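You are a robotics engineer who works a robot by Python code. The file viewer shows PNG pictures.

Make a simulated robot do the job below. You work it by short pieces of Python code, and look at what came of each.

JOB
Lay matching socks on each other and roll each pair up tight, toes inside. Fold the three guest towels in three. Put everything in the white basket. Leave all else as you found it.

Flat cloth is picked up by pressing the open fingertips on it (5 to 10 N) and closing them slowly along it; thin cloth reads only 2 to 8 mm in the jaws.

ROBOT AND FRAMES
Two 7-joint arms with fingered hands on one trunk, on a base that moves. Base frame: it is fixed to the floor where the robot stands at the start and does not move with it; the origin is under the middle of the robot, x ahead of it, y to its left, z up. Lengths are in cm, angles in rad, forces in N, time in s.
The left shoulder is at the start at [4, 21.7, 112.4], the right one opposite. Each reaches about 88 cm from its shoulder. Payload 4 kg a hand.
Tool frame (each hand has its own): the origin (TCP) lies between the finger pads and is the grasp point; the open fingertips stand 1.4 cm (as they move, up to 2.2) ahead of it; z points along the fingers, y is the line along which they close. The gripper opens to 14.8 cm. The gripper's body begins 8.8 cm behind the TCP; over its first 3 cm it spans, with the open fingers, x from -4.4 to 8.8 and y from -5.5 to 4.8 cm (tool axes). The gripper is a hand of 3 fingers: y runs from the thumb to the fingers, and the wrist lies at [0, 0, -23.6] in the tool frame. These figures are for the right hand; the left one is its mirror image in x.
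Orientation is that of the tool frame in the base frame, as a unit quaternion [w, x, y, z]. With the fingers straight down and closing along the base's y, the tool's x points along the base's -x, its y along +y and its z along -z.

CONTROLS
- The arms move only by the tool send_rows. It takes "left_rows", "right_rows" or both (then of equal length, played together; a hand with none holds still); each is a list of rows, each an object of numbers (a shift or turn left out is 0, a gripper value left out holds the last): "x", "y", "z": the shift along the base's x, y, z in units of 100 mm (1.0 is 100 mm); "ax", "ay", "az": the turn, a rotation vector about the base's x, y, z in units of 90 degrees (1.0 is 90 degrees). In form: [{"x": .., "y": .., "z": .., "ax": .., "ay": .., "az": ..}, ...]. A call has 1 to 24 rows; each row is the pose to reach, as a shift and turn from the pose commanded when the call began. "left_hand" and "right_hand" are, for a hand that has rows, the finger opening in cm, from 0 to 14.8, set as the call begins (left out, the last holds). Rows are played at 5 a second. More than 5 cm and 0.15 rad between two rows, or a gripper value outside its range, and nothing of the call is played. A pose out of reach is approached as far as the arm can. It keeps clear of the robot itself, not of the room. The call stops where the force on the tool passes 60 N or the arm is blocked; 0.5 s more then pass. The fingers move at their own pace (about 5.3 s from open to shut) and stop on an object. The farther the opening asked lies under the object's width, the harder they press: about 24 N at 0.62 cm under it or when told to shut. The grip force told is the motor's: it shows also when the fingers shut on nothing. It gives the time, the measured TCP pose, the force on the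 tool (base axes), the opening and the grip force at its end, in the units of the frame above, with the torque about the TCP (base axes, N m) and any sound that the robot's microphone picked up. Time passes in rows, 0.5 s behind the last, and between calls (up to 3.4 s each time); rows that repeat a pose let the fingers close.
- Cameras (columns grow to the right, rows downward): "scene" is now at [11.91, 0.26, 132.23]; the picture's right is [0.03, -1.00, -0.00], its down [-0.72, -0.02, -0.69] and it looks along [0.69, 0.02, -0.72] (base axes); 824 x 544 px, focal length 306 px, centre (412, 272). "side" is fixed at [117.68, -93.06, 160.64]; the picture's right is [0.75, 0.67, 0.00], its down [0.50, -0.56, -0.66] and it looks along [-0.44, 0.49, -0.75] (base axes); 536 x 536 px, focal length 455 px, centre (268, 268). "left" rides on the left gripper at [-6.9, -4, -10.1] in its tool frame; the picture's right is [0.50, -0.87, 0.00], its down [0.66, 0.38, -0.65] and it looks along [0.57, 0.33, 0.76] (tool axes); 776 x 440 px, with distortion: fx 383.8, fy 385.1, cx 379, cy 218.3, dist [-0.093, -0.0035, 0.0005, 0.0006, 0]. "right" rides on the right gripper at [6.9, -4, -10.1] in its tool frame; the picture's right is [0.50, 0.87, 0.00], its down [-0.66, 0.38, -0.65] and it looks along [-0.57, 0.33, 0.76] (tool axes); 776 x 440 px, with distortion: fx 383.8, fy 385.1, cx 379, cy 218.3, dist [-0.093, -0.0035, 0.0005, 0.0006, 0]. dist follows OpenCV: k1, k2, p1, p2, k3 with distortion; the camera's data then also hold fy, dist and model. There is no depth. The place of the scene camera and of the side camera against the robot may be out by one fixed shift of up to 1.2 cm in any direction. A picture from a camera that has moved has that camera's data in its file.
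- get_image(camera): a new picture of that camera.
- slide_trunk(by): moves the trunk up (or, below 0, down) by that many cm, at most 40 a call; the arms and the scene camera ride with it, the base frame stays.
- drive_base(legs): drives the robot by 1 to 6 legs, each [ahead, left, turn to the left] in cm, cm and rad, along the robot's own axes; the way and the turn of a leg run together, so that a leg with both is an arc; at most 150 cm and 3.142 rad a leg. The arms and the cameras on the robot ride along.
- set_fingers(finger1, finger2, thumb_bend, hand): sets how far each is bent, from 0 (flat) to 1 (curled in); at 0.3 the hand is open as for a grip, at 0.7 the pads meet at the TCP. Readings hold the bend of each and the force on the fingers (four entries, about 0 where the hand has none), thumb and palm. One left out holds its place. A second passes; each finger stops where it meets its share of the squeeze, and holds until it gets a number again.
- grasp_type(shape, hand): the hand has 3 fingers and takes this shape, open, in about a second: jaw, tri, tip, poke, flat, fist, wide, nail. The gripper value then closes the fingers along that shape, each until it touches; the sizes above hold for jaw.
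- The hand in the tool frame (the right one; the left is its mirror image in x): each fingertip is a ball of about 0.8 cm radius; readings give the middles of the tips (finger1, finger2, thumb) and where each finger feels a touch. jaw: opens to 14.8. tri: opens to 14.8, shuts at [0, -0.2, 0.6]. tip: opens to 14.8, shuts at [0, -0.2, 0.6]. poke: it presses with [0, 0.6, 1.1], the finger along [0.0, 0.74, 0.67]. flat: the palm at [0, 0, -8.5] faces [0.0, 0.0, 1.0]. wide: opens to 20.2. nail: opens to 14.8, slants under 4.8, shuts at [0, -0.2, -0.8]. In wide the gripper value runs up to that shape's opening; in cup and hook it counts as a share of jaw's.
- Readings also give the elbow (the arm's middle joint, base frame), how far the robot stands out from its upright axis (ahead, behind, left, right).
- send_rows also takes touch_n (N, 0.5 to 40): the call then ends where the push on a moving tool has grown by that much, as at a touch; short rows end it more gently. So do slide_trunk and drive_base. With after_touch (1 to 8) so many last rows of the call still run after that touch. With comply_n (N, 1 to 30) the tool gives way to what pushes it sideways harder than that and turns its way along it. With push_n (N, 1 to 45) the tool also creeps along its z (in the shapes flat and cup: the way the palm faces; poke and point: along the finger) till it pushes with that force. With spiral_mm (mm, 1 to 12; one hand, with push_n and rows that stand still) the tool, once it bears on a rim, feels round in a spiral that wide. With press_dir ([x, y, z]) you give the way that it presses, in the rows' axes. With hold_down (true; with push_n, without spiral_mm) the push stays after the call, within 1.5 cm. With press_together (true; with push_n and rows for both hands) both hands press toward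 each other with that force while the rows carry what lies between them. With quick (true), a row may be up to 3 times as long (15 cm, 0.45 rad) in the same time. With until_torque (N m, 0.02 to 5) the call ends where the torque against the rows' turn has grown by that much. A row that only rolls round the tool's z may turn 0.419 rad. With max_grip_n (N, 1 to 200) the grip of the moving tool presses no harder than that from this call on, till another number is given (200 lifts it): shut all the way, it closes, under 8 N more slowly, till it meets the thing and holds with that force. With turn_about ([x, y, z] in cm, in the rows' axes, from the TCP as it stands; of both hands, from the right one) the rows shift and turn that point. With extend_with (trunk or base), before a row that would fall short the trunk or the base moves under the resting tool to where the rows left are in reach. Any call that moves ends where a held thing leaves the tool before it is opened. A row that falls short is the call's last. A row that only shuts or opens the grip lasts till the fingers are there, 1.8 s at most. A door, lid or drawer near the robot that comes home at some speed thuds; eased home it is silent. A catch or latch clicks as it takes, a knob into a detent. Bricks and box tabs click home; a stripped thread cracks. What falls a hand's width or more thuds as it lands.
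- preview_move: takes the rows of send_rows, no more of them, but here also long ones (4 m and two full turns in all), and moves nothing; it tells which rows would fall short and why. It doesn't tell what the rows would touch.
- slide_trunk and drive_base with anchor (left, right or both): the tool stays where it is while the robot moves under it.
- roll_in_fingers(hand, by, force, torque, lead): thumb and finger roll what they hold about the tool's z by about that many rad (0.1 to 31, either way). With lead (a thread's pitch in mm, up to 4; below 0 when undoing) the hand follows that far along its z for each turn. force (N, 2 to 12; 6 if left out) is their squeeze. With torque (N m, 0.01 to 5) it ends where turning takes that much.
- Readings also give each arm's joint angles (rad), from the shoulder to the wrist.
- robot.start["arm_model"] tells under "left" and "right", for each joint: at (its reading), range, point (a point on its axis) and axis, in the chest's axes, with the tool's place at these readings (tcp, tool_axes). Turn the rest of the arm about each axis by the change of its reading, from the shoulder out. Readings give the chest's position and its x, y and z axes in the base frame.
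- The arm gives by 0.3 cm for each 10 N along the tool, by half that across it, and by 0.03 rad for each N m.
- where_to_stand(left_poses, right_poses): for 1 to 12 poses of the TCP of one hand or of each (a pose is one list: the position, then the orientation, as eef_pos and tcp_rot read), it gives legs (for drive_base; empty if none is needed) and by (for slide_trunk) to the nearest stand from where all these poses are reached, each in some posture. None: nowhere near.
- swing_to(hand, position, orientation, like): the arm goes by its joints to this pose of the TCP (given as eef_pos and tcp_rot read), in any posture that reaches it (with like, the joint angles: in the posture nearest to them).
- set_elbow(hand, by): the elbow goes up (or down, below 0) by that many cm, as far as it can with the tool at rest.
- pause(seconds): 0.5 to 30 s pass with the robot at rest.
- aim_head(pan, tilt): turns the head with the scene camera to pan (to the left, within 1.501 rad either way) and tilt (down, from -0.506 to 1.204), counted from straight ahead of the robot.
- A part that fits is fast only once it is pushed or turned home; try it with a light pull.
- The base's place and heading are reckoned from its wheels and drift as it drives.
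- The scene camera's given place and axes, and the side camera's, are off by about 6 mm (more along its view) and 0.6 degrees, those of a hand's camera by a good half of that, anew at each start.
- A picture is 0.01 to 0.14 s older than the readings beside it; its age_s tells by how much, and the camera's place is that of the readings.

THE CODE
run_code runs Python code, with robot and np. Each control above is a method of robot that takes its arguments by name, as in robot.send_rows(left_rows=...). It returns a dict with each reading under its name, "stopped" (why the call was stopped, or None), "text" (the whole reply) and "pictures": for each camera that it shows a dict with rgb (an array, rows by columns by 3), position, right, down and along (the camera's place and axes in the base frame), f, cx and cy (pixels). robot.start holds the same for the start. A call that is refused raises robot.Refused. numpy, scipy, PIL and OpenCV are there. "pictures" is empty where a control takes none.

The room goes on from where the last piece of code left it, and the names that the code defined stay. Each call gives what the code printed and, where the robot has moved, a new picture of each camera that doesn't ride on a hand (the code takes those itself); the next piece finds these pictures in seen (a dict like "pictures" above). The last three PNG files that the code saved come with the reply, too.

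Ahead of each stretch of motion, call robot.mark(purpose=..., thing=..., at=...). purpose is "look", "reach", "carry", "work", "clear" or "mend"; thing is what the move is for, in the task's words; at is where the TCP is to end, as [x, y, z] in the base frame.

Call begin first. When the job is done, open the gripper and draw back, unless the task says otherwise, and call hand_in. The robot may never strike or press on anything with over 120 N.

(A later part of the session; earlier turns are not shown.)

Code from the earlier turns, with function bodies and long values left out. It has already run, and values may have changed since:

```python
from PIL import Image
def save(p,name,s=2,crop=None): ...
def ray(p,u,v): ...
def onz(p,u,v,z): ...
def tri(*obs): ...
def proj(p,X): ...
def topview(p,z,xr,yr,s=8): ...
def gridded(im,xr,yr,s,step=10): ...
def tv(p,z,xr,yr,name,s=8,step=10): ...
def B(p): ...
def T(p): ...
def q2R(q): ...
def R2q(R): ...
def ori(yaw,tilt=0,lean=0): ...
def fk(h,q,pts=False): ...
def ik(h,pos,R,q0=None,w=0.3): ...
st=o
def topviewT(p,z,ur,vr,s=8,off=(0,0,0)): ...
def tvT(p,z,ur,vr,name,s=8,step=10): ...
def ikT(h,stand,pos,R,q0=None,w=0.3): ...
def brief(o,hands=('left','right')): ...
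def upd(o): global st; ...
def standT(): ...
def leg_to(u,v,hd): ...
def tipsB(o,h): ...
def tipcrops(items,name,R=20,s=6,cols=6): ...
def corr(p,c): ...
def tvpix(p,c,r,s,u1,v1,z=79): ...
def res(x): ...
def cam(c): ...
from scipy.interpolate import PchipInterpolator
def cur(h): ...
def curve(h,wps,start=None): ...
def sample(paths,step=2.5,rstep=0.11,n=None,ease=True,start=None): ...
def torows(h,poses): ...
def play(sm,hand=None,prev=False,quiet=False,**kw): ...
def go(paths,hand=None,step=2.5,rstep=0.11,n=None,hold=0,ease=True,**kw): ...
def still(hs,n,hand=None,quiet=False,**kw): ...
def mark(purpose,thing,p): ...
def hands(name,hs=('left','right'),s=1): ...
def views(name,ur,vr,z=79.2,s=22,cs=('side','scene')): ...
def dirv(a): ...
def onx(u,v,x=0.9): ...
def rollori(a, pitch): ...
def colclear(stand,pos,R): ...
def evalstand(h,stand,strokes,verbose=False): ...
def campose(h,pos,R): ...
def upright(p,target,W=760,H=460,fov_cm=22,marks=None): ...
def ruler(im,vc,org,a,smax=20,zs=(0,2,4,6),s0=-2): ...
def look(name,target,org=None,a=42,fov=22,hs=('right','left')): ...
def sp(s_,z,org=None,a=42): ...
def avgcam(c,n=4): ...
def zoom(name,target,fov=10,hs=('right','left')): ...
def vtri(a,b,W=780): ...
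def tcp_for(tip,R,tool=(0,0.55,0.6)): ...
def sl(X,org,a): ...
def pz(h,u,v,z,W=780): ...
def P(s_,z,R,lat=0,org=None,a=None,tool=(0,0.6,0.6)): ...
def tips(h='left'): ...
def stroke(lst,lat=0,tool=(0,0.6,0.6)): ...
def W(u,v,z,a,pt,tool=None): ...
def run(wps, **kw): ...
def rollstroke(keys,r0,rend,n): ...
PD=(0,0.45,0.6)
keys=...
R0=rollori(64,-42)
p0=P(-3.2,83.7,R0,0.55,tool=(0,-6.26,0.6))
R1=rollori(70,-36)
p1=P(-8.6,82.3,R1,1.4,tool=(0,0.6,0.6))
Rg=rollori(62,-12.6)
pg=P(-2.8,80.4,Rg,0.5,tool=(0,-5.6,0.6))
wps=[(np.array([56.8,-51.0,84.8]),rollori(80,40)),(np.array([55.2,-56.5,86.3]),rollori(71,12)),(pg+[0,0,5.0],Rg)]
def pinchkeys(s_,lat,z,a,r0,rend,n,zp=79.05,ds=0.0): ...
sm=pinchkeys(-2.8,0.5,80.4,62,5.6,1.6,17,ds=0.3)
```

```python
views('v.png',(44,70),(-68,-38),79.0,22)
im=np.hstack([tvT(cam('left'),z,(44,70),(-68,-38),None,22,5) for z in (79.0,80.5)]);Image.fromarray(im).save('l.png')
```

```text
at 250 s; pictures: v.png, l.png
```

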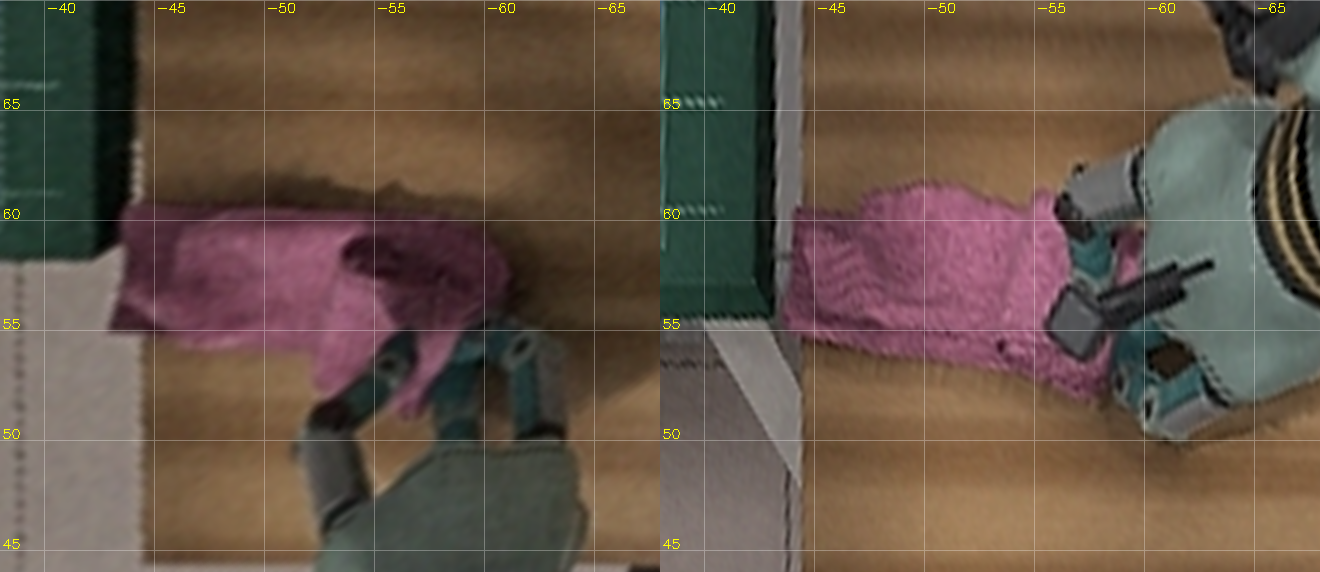

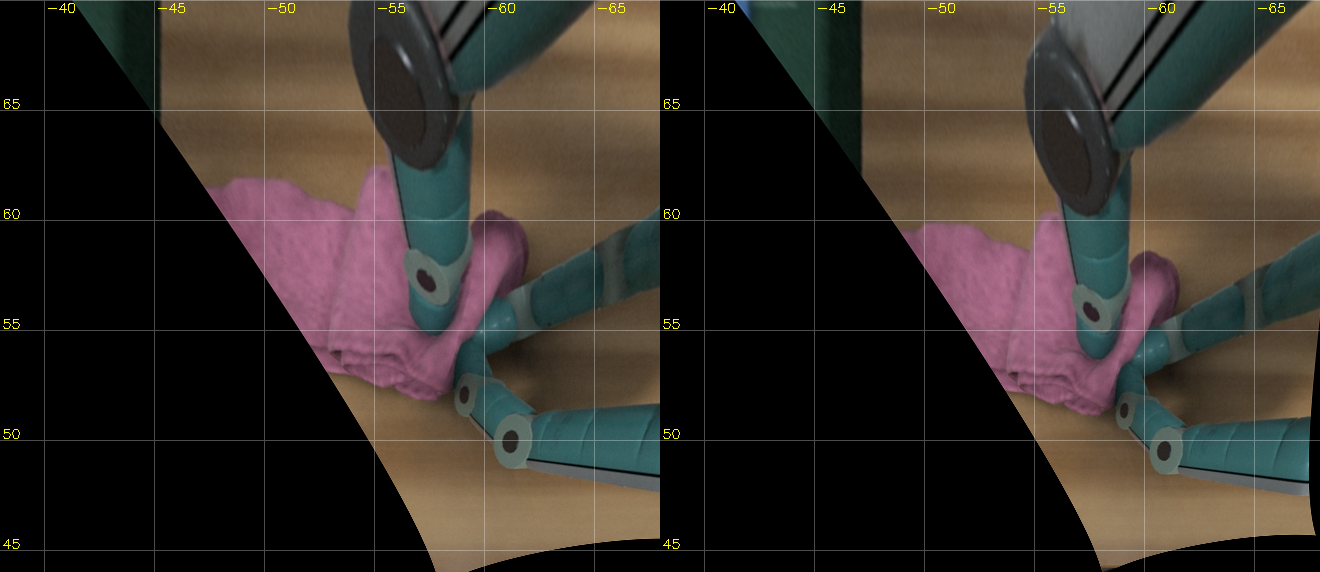

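```python
th=T(tipsB(st,'left'))[2];nt=th[:2].copy();A=80
p_,R_=cur('left');tl=R_.inv().apply(th-p_);print(th,tl)
keys=[(0,0,0,th[2],-36.5,62),(5,-0.7,-0.1,82.1,-12,67),(10,-0.7,-0.2,83.5,15,76),(15,0.6,-0.4,83.5,40,86),(19,2.5,-0.5,82.3,49,91),(23,4.4,-0.5,80.7,50,93)]
sm=rollstroke(keys,-tl[1],-tl[1],23)
play({'left':sm},prev=True)
mark('work','pink socks',sm[-1][0])
play({'left':sm})
print(T(tipsB(st,'left')))
zoom('z.png',(56,-55,80.5),fov=18)
views('v.png',(44,70),(-68,-38),79.5,22)
```

```text
[ 54.98866456 -57.91367565  80.23297228] [ 0.03 -1.38  0.65]
23 rows; every row is in reach
left fingertips at the last pose, as now bent (base frame): [[64.9, -43.7, 82.2], [65.9, -43.5, 82.2], [65.1, -42.5, 80.6]]
t 255.1 stopped: None
  left T [ 56.26 -54.02  82.14] F [0.7, -0.8, 0.7] w 0.44 gf 7.1 bend [0.7, 0.7, 0.67] ff [0.0, 0.0, 0.0, 0.1, 0.0, 0.1] q [ 0.67  1.35 -1.3   1.61 -0.79  0.6   1.42]
[[ 55.81049691 -54.86601606  82.05824106]
 [ 56.78793451 -54.78613623  82.1745809 ]
 [ 56.25576755 -53.61290609  80.67417116]]
at 256 s; pictures: scene, side, z.png, v.png
```

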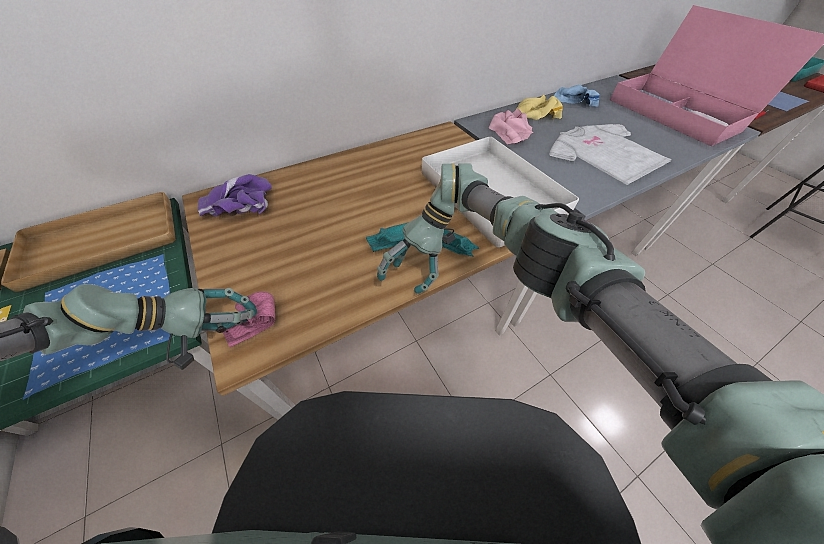

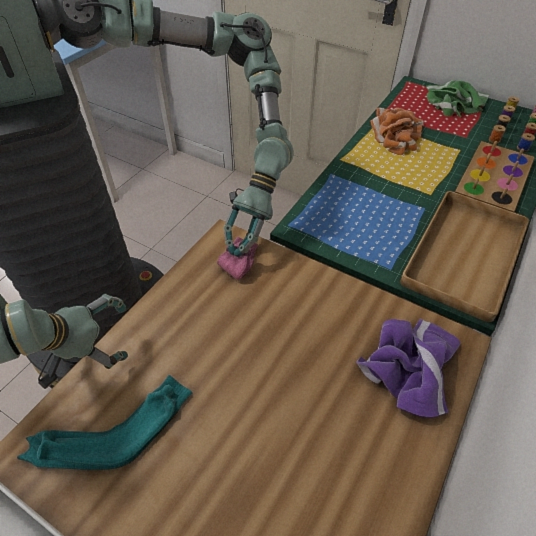

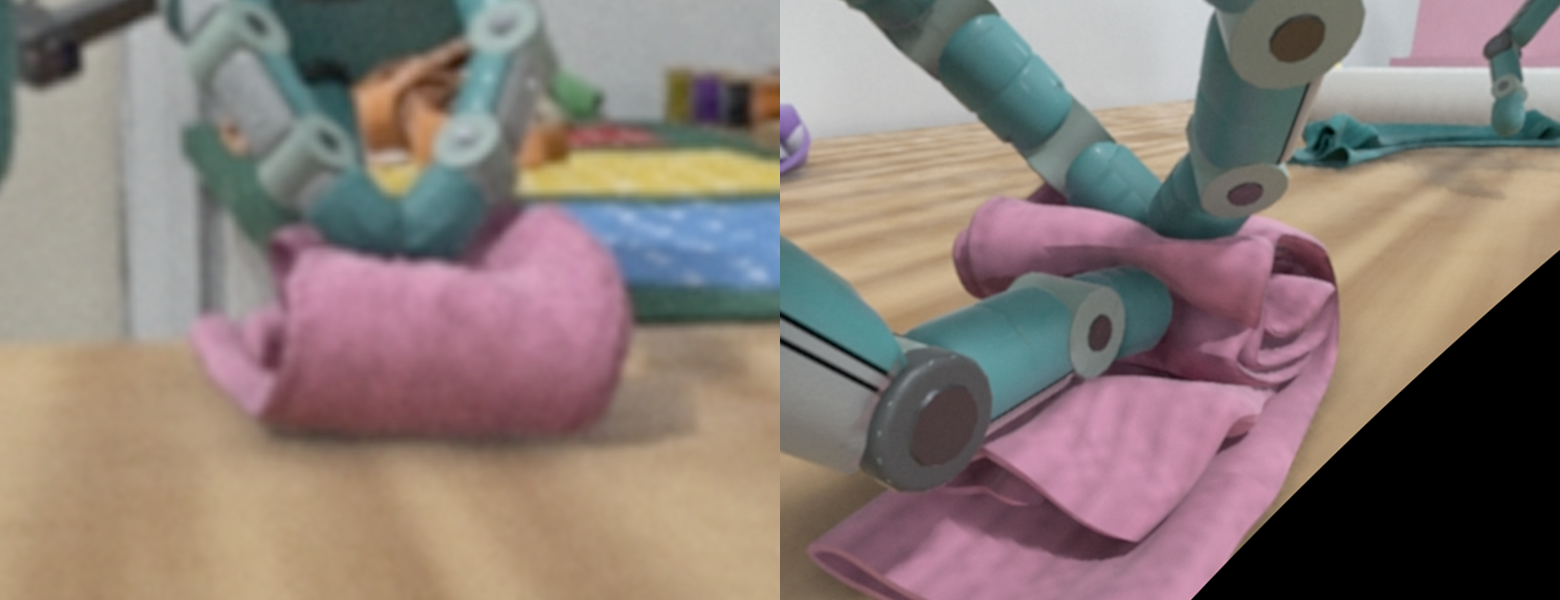

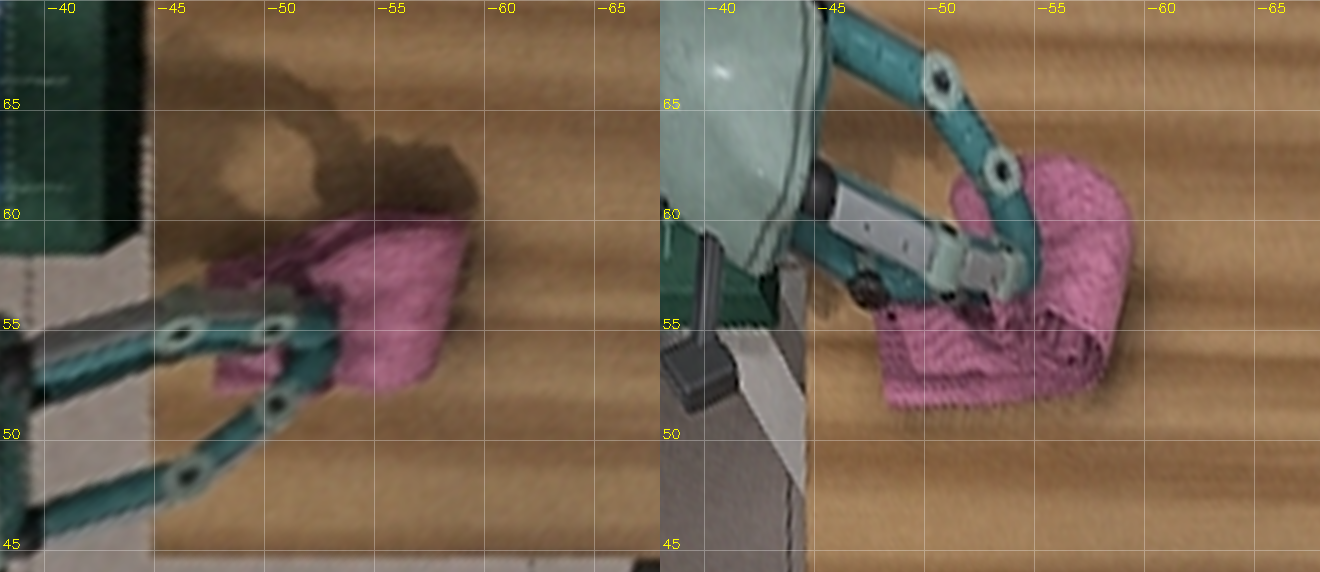

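```python
R_=rollori(90,50);pA=tcp_for((55.8,-51.6,81.2),R_,tl)
wps=[W(55.8,-52.7,82.3,90,38,PD),W(55.8,-52.6,81.6,89,15,PD),W(55.8,-52.6,80.9,88,-4,PD),W(55.8,-52.6,80.1,88,-16,PD)]
mark('work','pink socks',wps[-1][0])
go({'left':[(pA,R_)]},step=0.7)
upd(robot.set_fingers(thumb_bend=0.62,hand='left'))
print(T(tipsB(st,'left')))
run(wps,step=0.7)
print(T(tipsB(st,'left')))
zoom('z.png',(56,-53,80.5),fov=18)
views('v.png',(44,70),(-68,-38),79.5,22)
```

```text
t 257.1 stopped: None
  left T [ 55.82 -52.    82.63] F [1.0, -0.5, -0.1] w 0.48 gf 6.9 bend [0.7, 0.7, 0.67] ff [0.1, 0.1, 0.0, 0.1, 0.1, 0.1] q [ 0.64  1.38 -1.27  1.58 -0.75  0.69  1.29]
[[ 55.17648978 -52.3935398   82.32560609]
 [ 56.21620044 -52.35348359  82.42357159]
 [ 55.75491078 -50.91929575  80.37652077]]
t 261.7 stopped: None
  left T [ 55.76 -52.36  80.8 ] F [-0.8, -0.5, 1.9] w 0.88 gf 0.0 bend [0.71, 0.72, 0.62] ff [0.0, 0.0, 0.0, 0.0, 0.0, 0.1] q [ 1.32  0.95 -1.81  1.7  -2.37  1.71  2.41]
[[ 55.16926334 -52.14082328  80.35869676]
 [ 56.34835863 -52.18750564  80.36611522]
 [ 55.82478882 -49.88315758  80.89332926]]
at 262 s; pictures: scene, side, z.png, v.png
```

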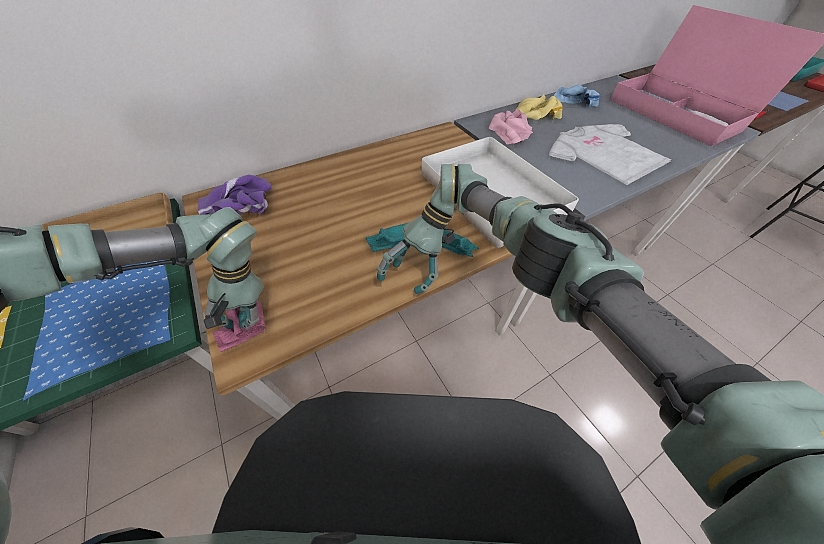

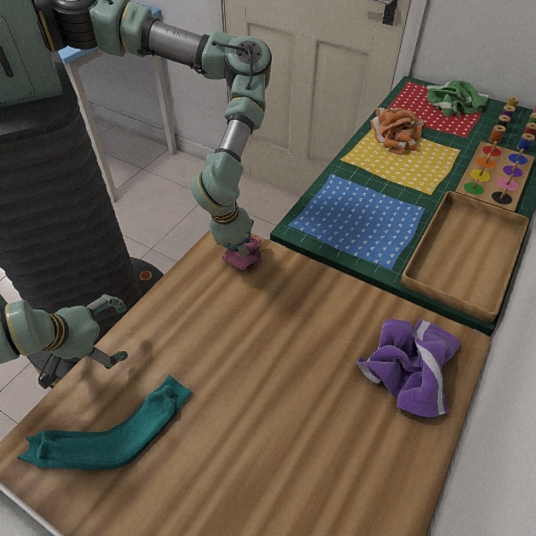

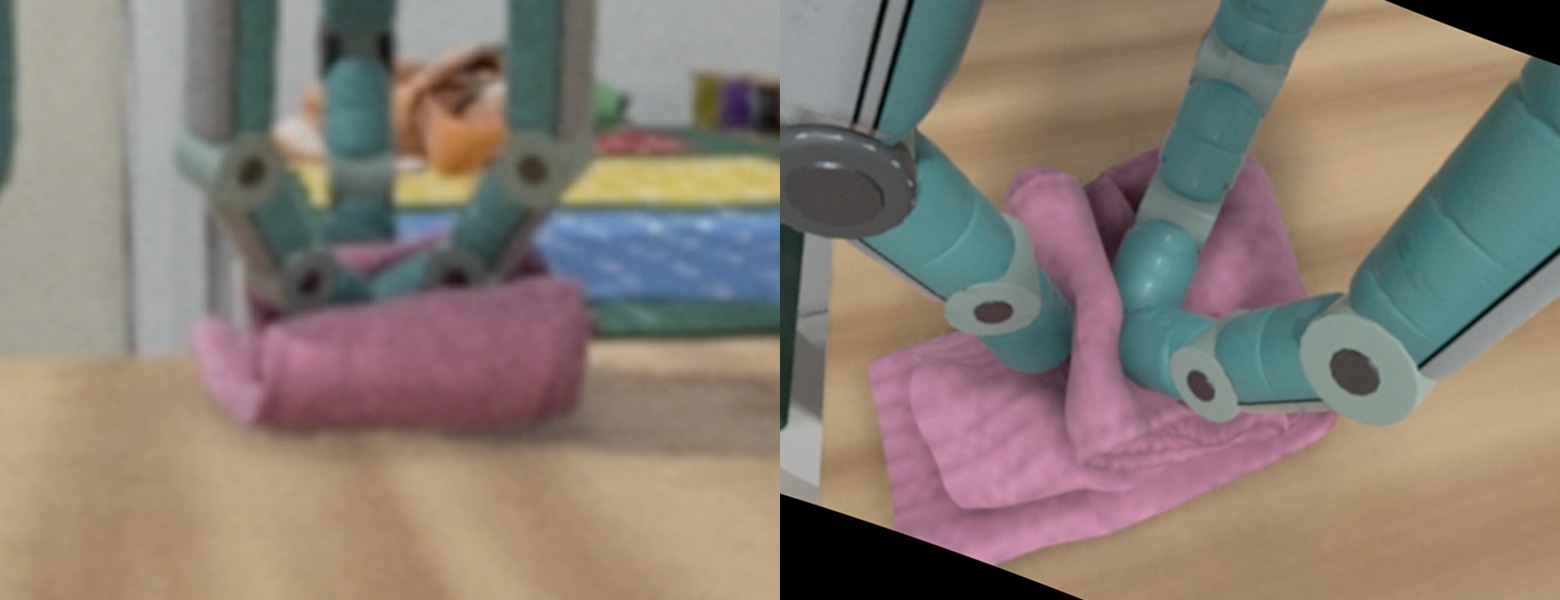

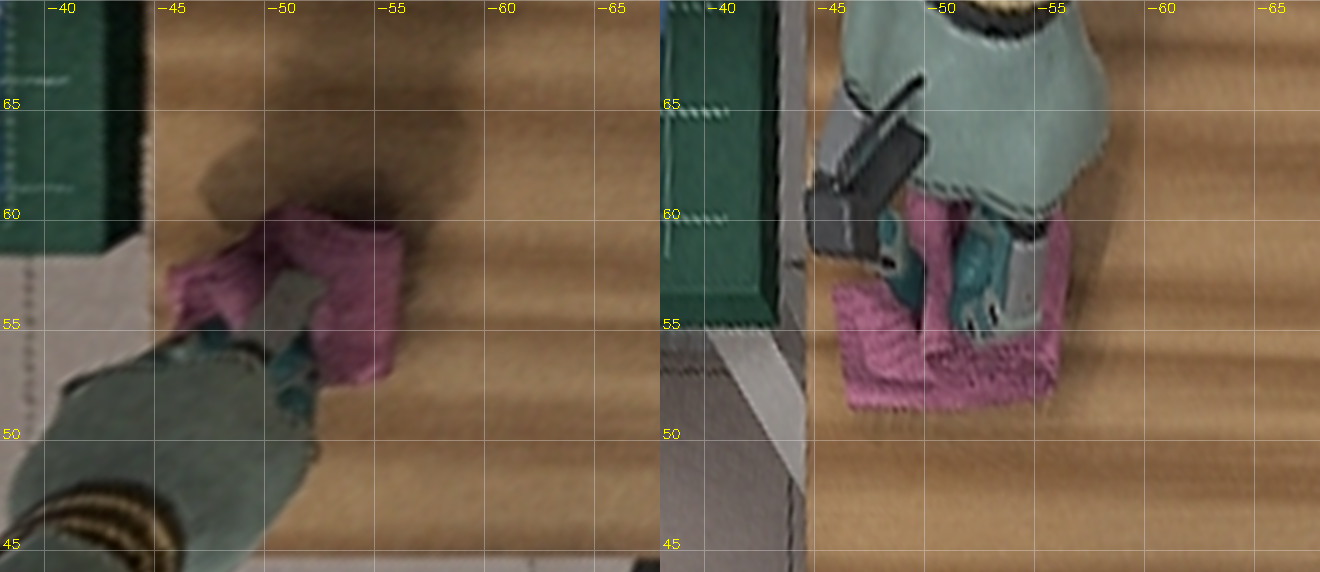

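```python
PD=(0,0.3,0.62)
p_,R_=cur('left');print(p_+R_.apply(PD))
wps=[W(53.2,-50.0,80.15,90,-3,PD),W(51.3,-48.1,80.15,92,10,PD),W(50.8,-47.6,80.15,92,23,PD)]
go({'left':wps},step=0.7,prev=True)
mark('work','pink socks',wps[-1][0])
upd(robot.set_fingers(thumb_bend=0.327,hand='left'))
print(T(tipsB(st,'left')))
go({'left':wps},step=0.7,rstep=0.08)
print(T(tipsB(st,'left')))
zoom('z.png',(51,-47,79.5),fov=18)
views('v.png',(40,66),(-64,-34),78.5,22)
```

```text
[ 55.75658516 -52.4803765   80.12151183]
13 rows; every row is in reach
left fingertips at the last pose, as now bent (base frame): [[58.0, -37.2, 80.1], [59.2, -36.9, 80.2], [58.1, -35.1, 79.1]]
[[ 55.17727655 -52.15247611  80.33869676]
 [ 56.35637185 -52.19915847  80.34611522]
 [ 55.99002328 -45.98814164  81.74866959]]
t 266.7 stopped: None
  left T [ 50.85 -47.02  80.68] F [1.1, -0.3, 1.8] w 6.83 gf 0.0 bend [0.72, 0.72, 0.32] ff [0.0, 0.1, 0.0, 0.0, 0.0, 0.0] q [ 0.96  1.47 -1.59  1.92 -1.8   0.75  2.33]
[[ 50.25735529 -47.16640861  80.21159477]
 [ 51.43645884 -47.12021468  80.22059164]
 [ 50.5626008  -39.49976007  76.89169639]]
at 267 s; pictures: scene, side, z.png, v.png
```

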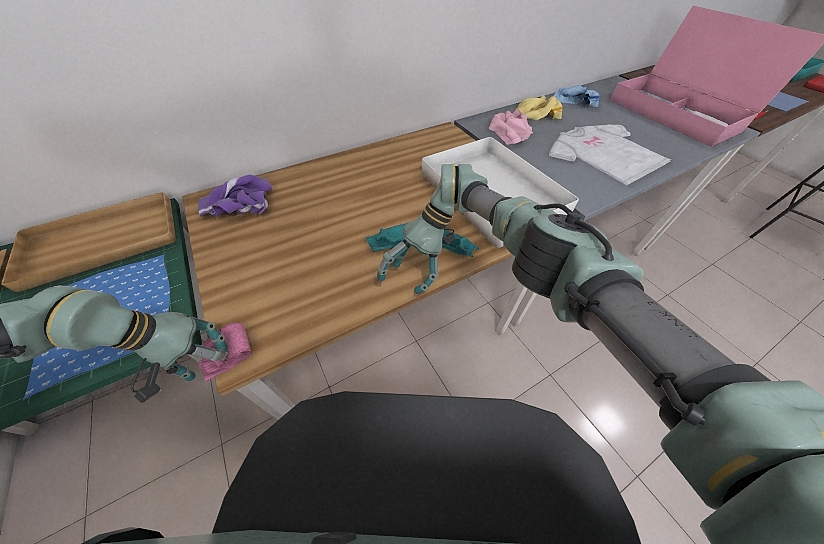

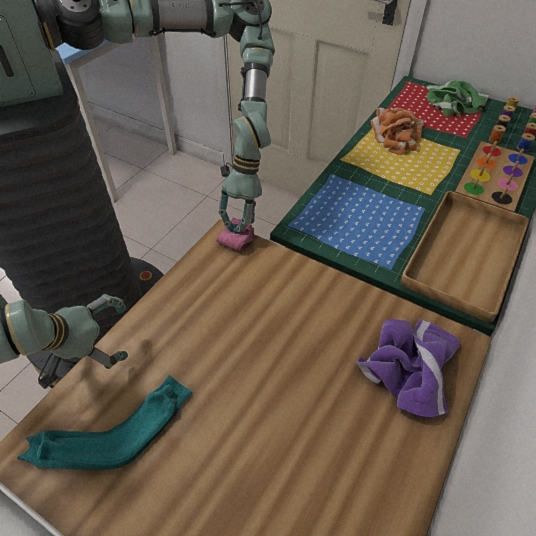

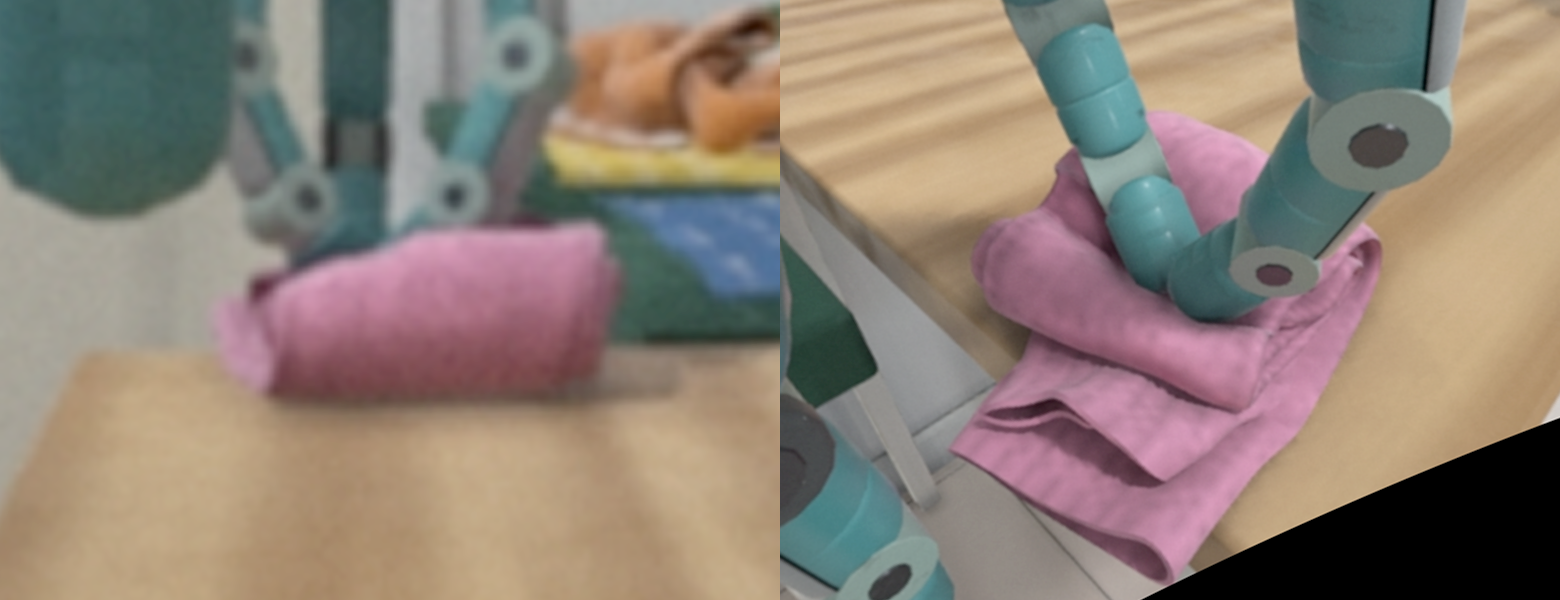

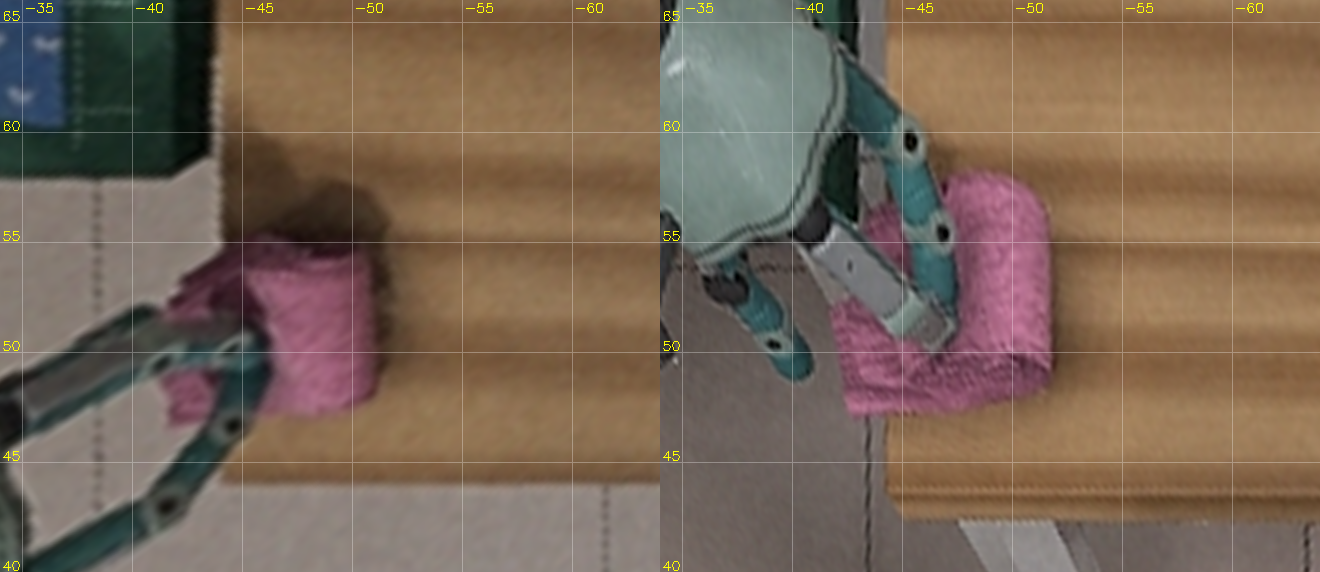

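```python
pad=np.array([50.85,-47.2,80.2]);sm=[]
fd=PchipInterpolator([1.5,1.9,2.4,3.2,4.0,4.8,5.6,6.5,7.9],[31,29,24,17,14.5,15.5,18.5,21.5,23])
for k in range(1,25):
    r_=max(1.5,7.75-0.28*k);R=rollori(92,float(fd(r_+0.1)))
    sm.append((tcp_for(pad,R,(0,min(0.3,-0.15+0.05*k),0.6)),R))
mark('work','pink socks',sm[-1][0])
play({'left':sm},hand={'left':0.3},max_grip_n=11)
print(T(tipsB(st,'left')))
zoom('z.png',(51,-47,79.5),fov=16)
views('v.png',(40,66),(-64,-34),79.5,22)
```

```text
t 271.9 stopped: None
  left T [ 50.81 -46.55  80.53] F [0.0, -0.2, 1.7] w 0.88 gf 10.8 bend [0.7, 0.71, 0.65] ff [0.0, 0.0, 0.0, 0.1, 0.1, 0.1] q [ 0.88  1.5  -1.58  1.86 -1.48  0.59  2.07]
[[ 50.23108585 -47.31254063  80.31416946]
 [ 51.31814681 -47.2049154   80.31807738]
 [ 50.69039314 -45.46197456  79.17222286]]
at 273 s; pictures: scene, side, z.png, v.png
```

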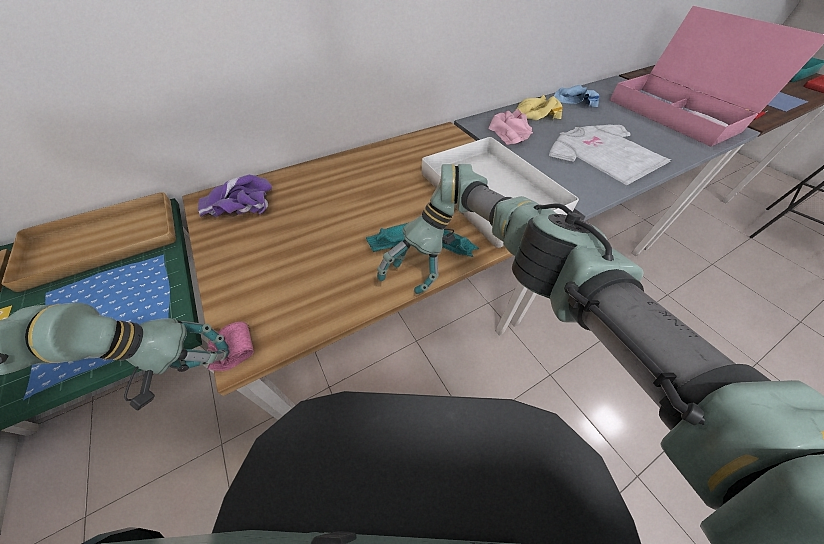

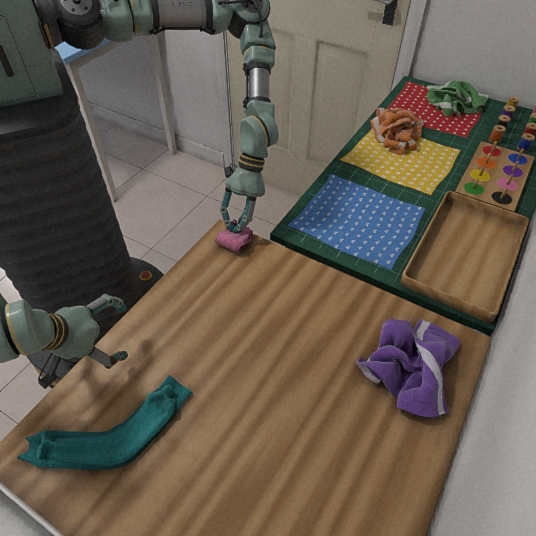

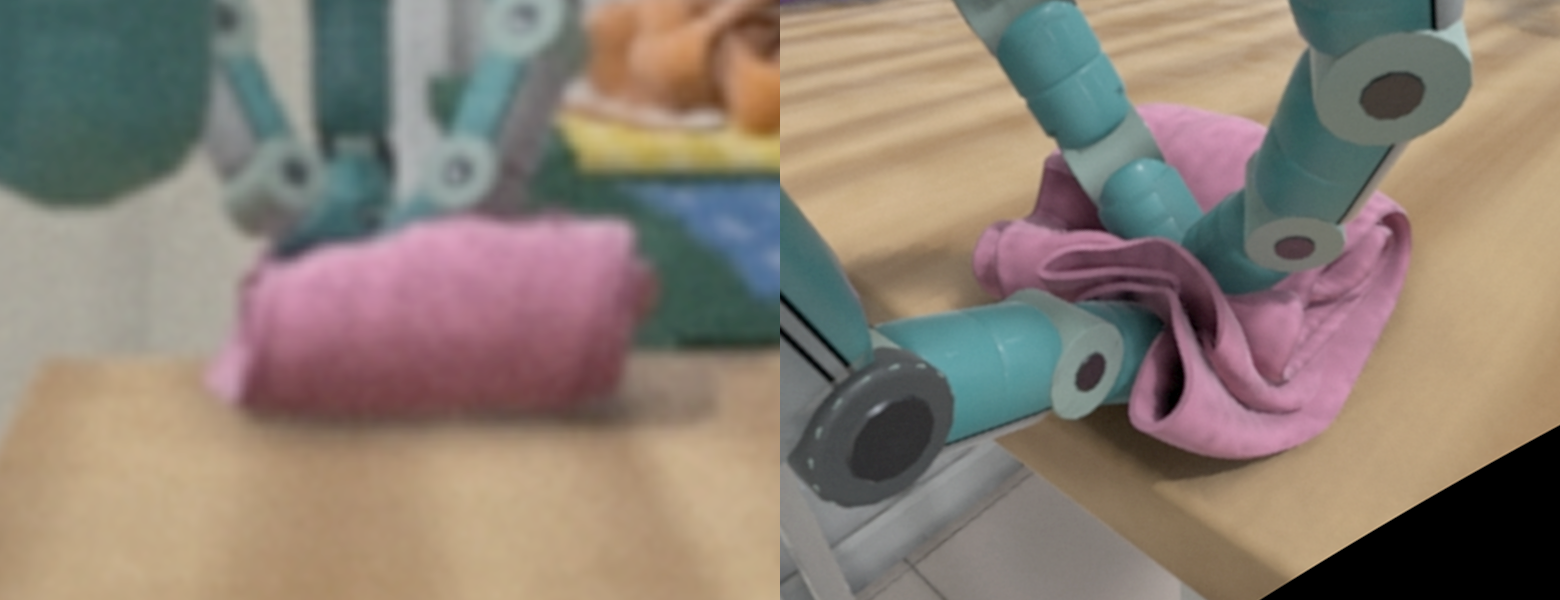

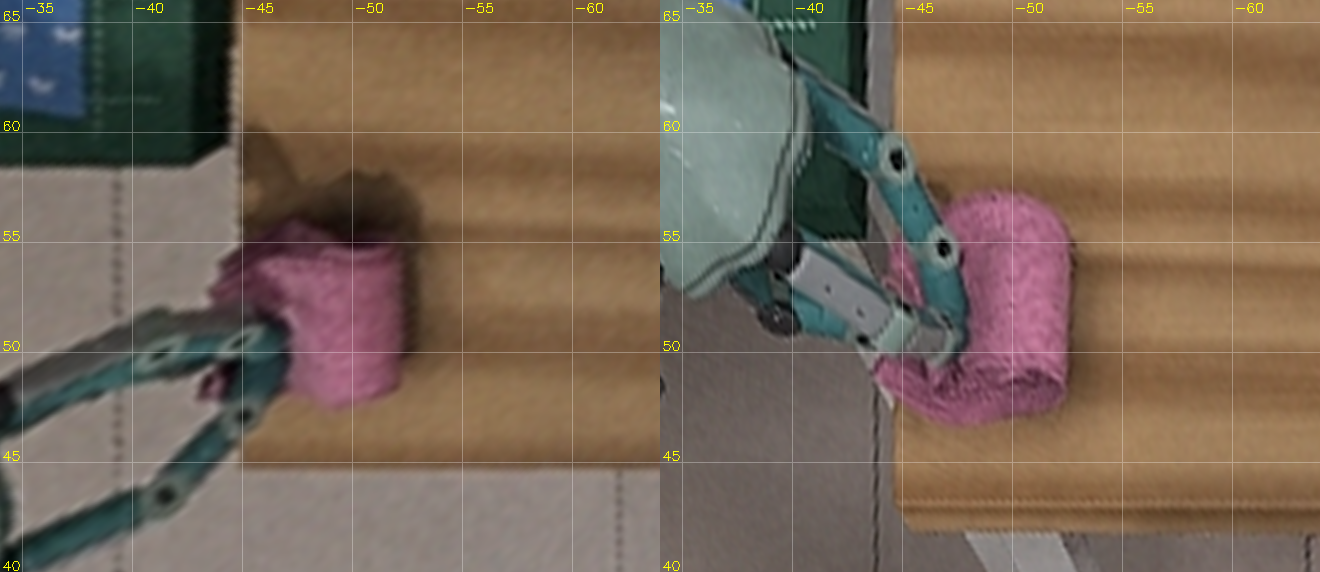

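```python
strokes=[]
for (u,v,a) in [(44,-108.5,15),(49,-106.5,22),(55,-103,42),(60,-96,66)]:
    for pt,ds in ((-45,0),(-12,-1),(20,1.5),(50,4)):
        d=dirv(a)*ds;strokes.append(((u+d[0],v+d[1],80.8),a,pt))
strokes+=[((54,-120.5,81.5),90,-25),((54,-121,90),90,10),((63,-120.5,81.5),90,-25)]
res=[]
for u in (-4,0,4,8,12):
    for v in (-96,-102,-108,-114):
        for hd in (-45,-33,-20):
            res.append((round(evalstand('left',(u,v,hd,122),strokes),2),u,v,hd))
res.sort();print(res[:12])
evalstand('left',(res[0][1],res[0][2],res[0][3],122),strokes,True)
p_,R_=cur('right');print(p_,R_.as_matrix().round(2),st['right']['joints'] if 'right' in st and isinstance(st['right'],dict) and 'joints' in st['right'] else list(st.keys()))
views('v.png',(38,92),(-150,-80),78.0,11)
```

```text
[(np.float64(2.97), 0, -96, -45), (np.float64(3.48), 4, -96, -45), (np.float64(4.57), -4, -102, -45), (np.float64(5.16), 0, -102, -45), (np.float64(5.17), 0, -102, -33), (np.float64(5.19), -4, -96, -45), (np.float64(6.17), 8, -96, -45), (np.float64(6.29), 4, -96, -33), (np.float64(6.88), 4, -102, -33), (np.float64(7.85), -4, -108, -45), (np.float64(8.05), 0, -96, -33), (np.float64(8.23), 8, -96, -33)]
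   (np.float64(44.0), np.float64(-108.5), 80.8) 15 -45 [ 1.49  0.18 -2.44  2.06 -2.81  2.04  2.49] 0.0 3.6
   (np.float64(43.034074173710934), np.float64(-108.75881904510253), 80.8) 15 -12 [ 1.13  0.73 -1.65  2.12 -2.81  1.95  1.85] 0.0 10.6
   (np.float64(45.4488887394336), np.float64(-108.11177143234622), 80.8) 15 20 [ 1.05  0.94 -1.45  1.79 -2.02  1.47  1.4 ] 0.0 20.7
   (np.float64(47.86370330515627), np.float64(-107.46472381958992), 80.8) 15 50 [ 0.99  0.86 -1.44  1.2  -1.47  1.71  0.63] 0.0 26.7
   (np.float64(49.0), np.float64(-106.5), 80.8) 22 -45 [ 1.49  0.33 -2.4   1.99 -2.81  2.01  2.41] 0.0 7.8
   (np.float64(48.072816145433215), np.float64(-106.87460659341592), 80.8) 22 -12 [ 1.07  0.83 -1.52  2.03 -2.79  1.94  1.77] 0.0 15.0
   (np.float64(50.39077578185018), np.float64(-105.93809010987613), 80.8) 22 20 [ 1.06  1.01 -1.44  1.69 -1.94  1.44  1.35] 0.0 25.0
   (np.float64(52.70873541826715), np.float64(-105.00157362633635), 80.8) 22 50 [ 0.99  0.9  -1.43  1.04 -1.43  1.76  0.53] 0.0 31.0
   (np.float64(55.0), np.float64(-103.0), 80.8) 42 -45 [ 1.4   0.54 -2.16  1.77 -2.81  2.13  2.21] 0.0 16.3
   (np.float64(54.256855174522606), np.float64(-103.66913060635886), 80.8) 42 -12 [ 1.08  0.92 -1.49  1.87 -2.66  1.87  1.92] 0.0 21.4
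   (np.float64(56.114717238216095), np.float64(-101.9963040904617), 80.8) 42 20 [ 1.05  1.13 -1.45  1.61 -1.82  1.29  1.52] 0.0 29.7
   (np.float64(57.972579301909576), np.float64(-100.32347757456456), 80.8) 42 50 [ 0.94  1.06 -1.45  1.03 -1.16  1.55  0.65] 0.0 35.0
   (np.float64(60.0), np.float64(-96.0), 80.8) 66 -45 [ 1.28  0.73 -1.93  1.55 -2.81  2.25  2.09] 0.0 25.0
   (np.float64(59.5932633569242), np.float64(-96.9135454576426), 80.8) 66 -12 [ 1.08  1.06 -1.47  1.74 -2.52  1.79  2.11] 0.0 27.7
   (np.float64(60.6101049646137), np.float64(-94.6296818135361), 80.8) 66 20 [ 1.02  1.32 -1.5   1.61 -1.69  1.08  1.79] 0.0 33.8
   (np.float64(61.626946572303204), np.float64(-92.34581816942959), 80.8) 66 50 [ 0.86  1.3  -1.56  1.16 -0.71  1.21  0.75] 0.0 38.0
   (54, -120.5, 81.5) 90 -25 [ 1.22  0.21 -1.47  0.8  -2.71  2.23  2.16] 0.0 32.5
   (54, -121, 90) 90 10 [ 1.26  0.7  -1.35  1.61 -2.34  1.71  2.71] 0.0 27.7
   (63, -120.5, 81.5) 90 -25 [ 1.28  0.06 -1.47  0.19 -2.6   1.94  1.89] 1.73 40.2
[ 47.7050214  -87.10585189  83.68      ] [[-0.46 -0.89 -0.04]
 [-0.74  0.36  0.57]
 [-0.49  0.29 -0.82]] ['stopped', 'text', 'clock', 'left_eef_pos', 'left_tcp_rot', 'left_contact_force', 'left_ft_torque', 'left_grip_width', 'left_finger_force', 'left_shape', 'left_bend', 'left_finger forces', 'left_fingertips', 'left_joint angles', 'left_elbow', 'right_eef_pos', 'right_tcp_rot', 'right_contact_force', 'right_ft_torque', 'right_grip_width', 'right_finger_force', 'right_shape', 'right_bend', 'right_finger forces', 'right_fingertips', 'right_joint angles', 'right_elbow', "left joints allow a turn about the tool's z of", 'trunk travel left (down, up)', 'robot x, y, heading', 'stands out', 'chest position', 'chest axes', 'head pan, tilt', 'pictures']
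at 273 s; pictures: v.png
```

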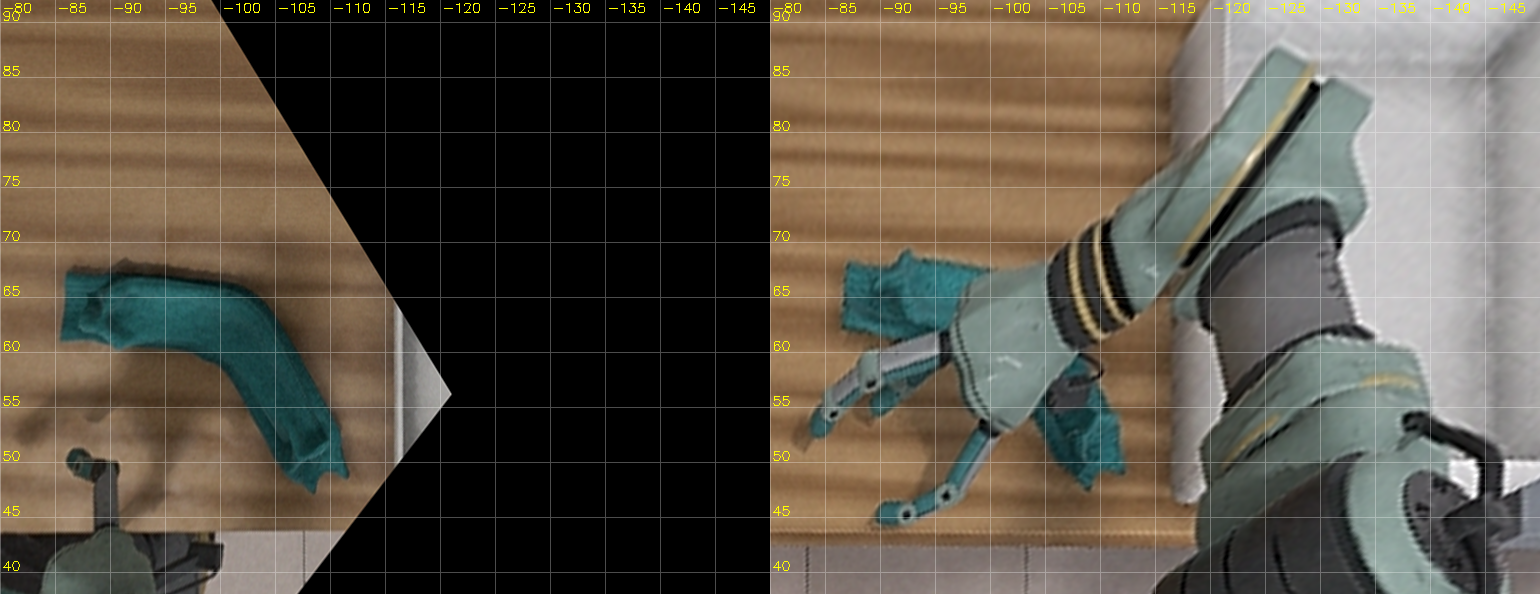

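```python
pl=np.array([50,-50,96.]);Rl=rollori(95,12)
pr=np.array([16,-104,100.]);Rr=ori(150,10,273)
paths={'left':[(np.array([50.8,-46.6,85.]),rollori(92,27)),(pl,Rl)],'right':[(np.array([45.5,-89,91.]),ori(156,30,273)),(pr,Rr)]}
go(paths,step=3,prev=True)
mark('carry','pink socks',(53,-97,96))
go(paths,step=3)
lg=leg_to(0,-100,-42);print(lg)
upd(robot.drive_base(legs=[lg]));print(st['stopped'],standT(),cur('left')[0],cur('right')[0],st['left_grip_width'])
im=np.hstack([tvT(cam('scene'),z,(38,92),(-150,-80),None,11,5) for z in (78.3,85)]);Image.fromarray(im).save('v.png')
save(cam('left'),'l.png')
```

```text
16 rows; every row is in reach
left fingertips at the last pose, as now bent (base frame): [[57.9, -40.9, 95.6], [58.9, -40.6, 95.6], [57.9, -38.8, 95.1]]
right fingertips at the last pose, as now bent (base frame): [[30.5, -102.7, 99.0], [33.6, -94.2, 100.4], [39.5, -101.0, 99.0]]
t 277.0 stopped: None
  left T [ 49.97 -50.14  95.99] F [-0.3, 0.0, -0.6] w 0.85 gf 10.9 bend [0.71, 0.71, 0.66] ff [0.1, 0.0, 0.0, 0.1, 0.0, 0.0] q [ 1.19  1.46 -1.26  2.17 -2.07  1.58  2.47]
  right T [  15.84 -104.04  100.08] F [-0.2, -0.4, -1.0] w 8.98 gf 0.0 bend [0.46, 0.46, 0.46] ff [0.0, 0.1, 0.0, 0.0, 0.1, 0.0] q [ 1.57  1.07 -1.52  2.15 -1.98  1.86  0.44]
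[24.499706544977865, -28.84076890258372, -0.16203828583761848]
None (np.float64(0.57), np.float64(-99.32), np.float64(-42.28), 122.09) [ 53.63853423 -96.53304795  96.03      ] [  11.10884857 -144.11804912   99.96      ] 0.85
at 280 s; pictures: scene, side, v.png, l.png
```

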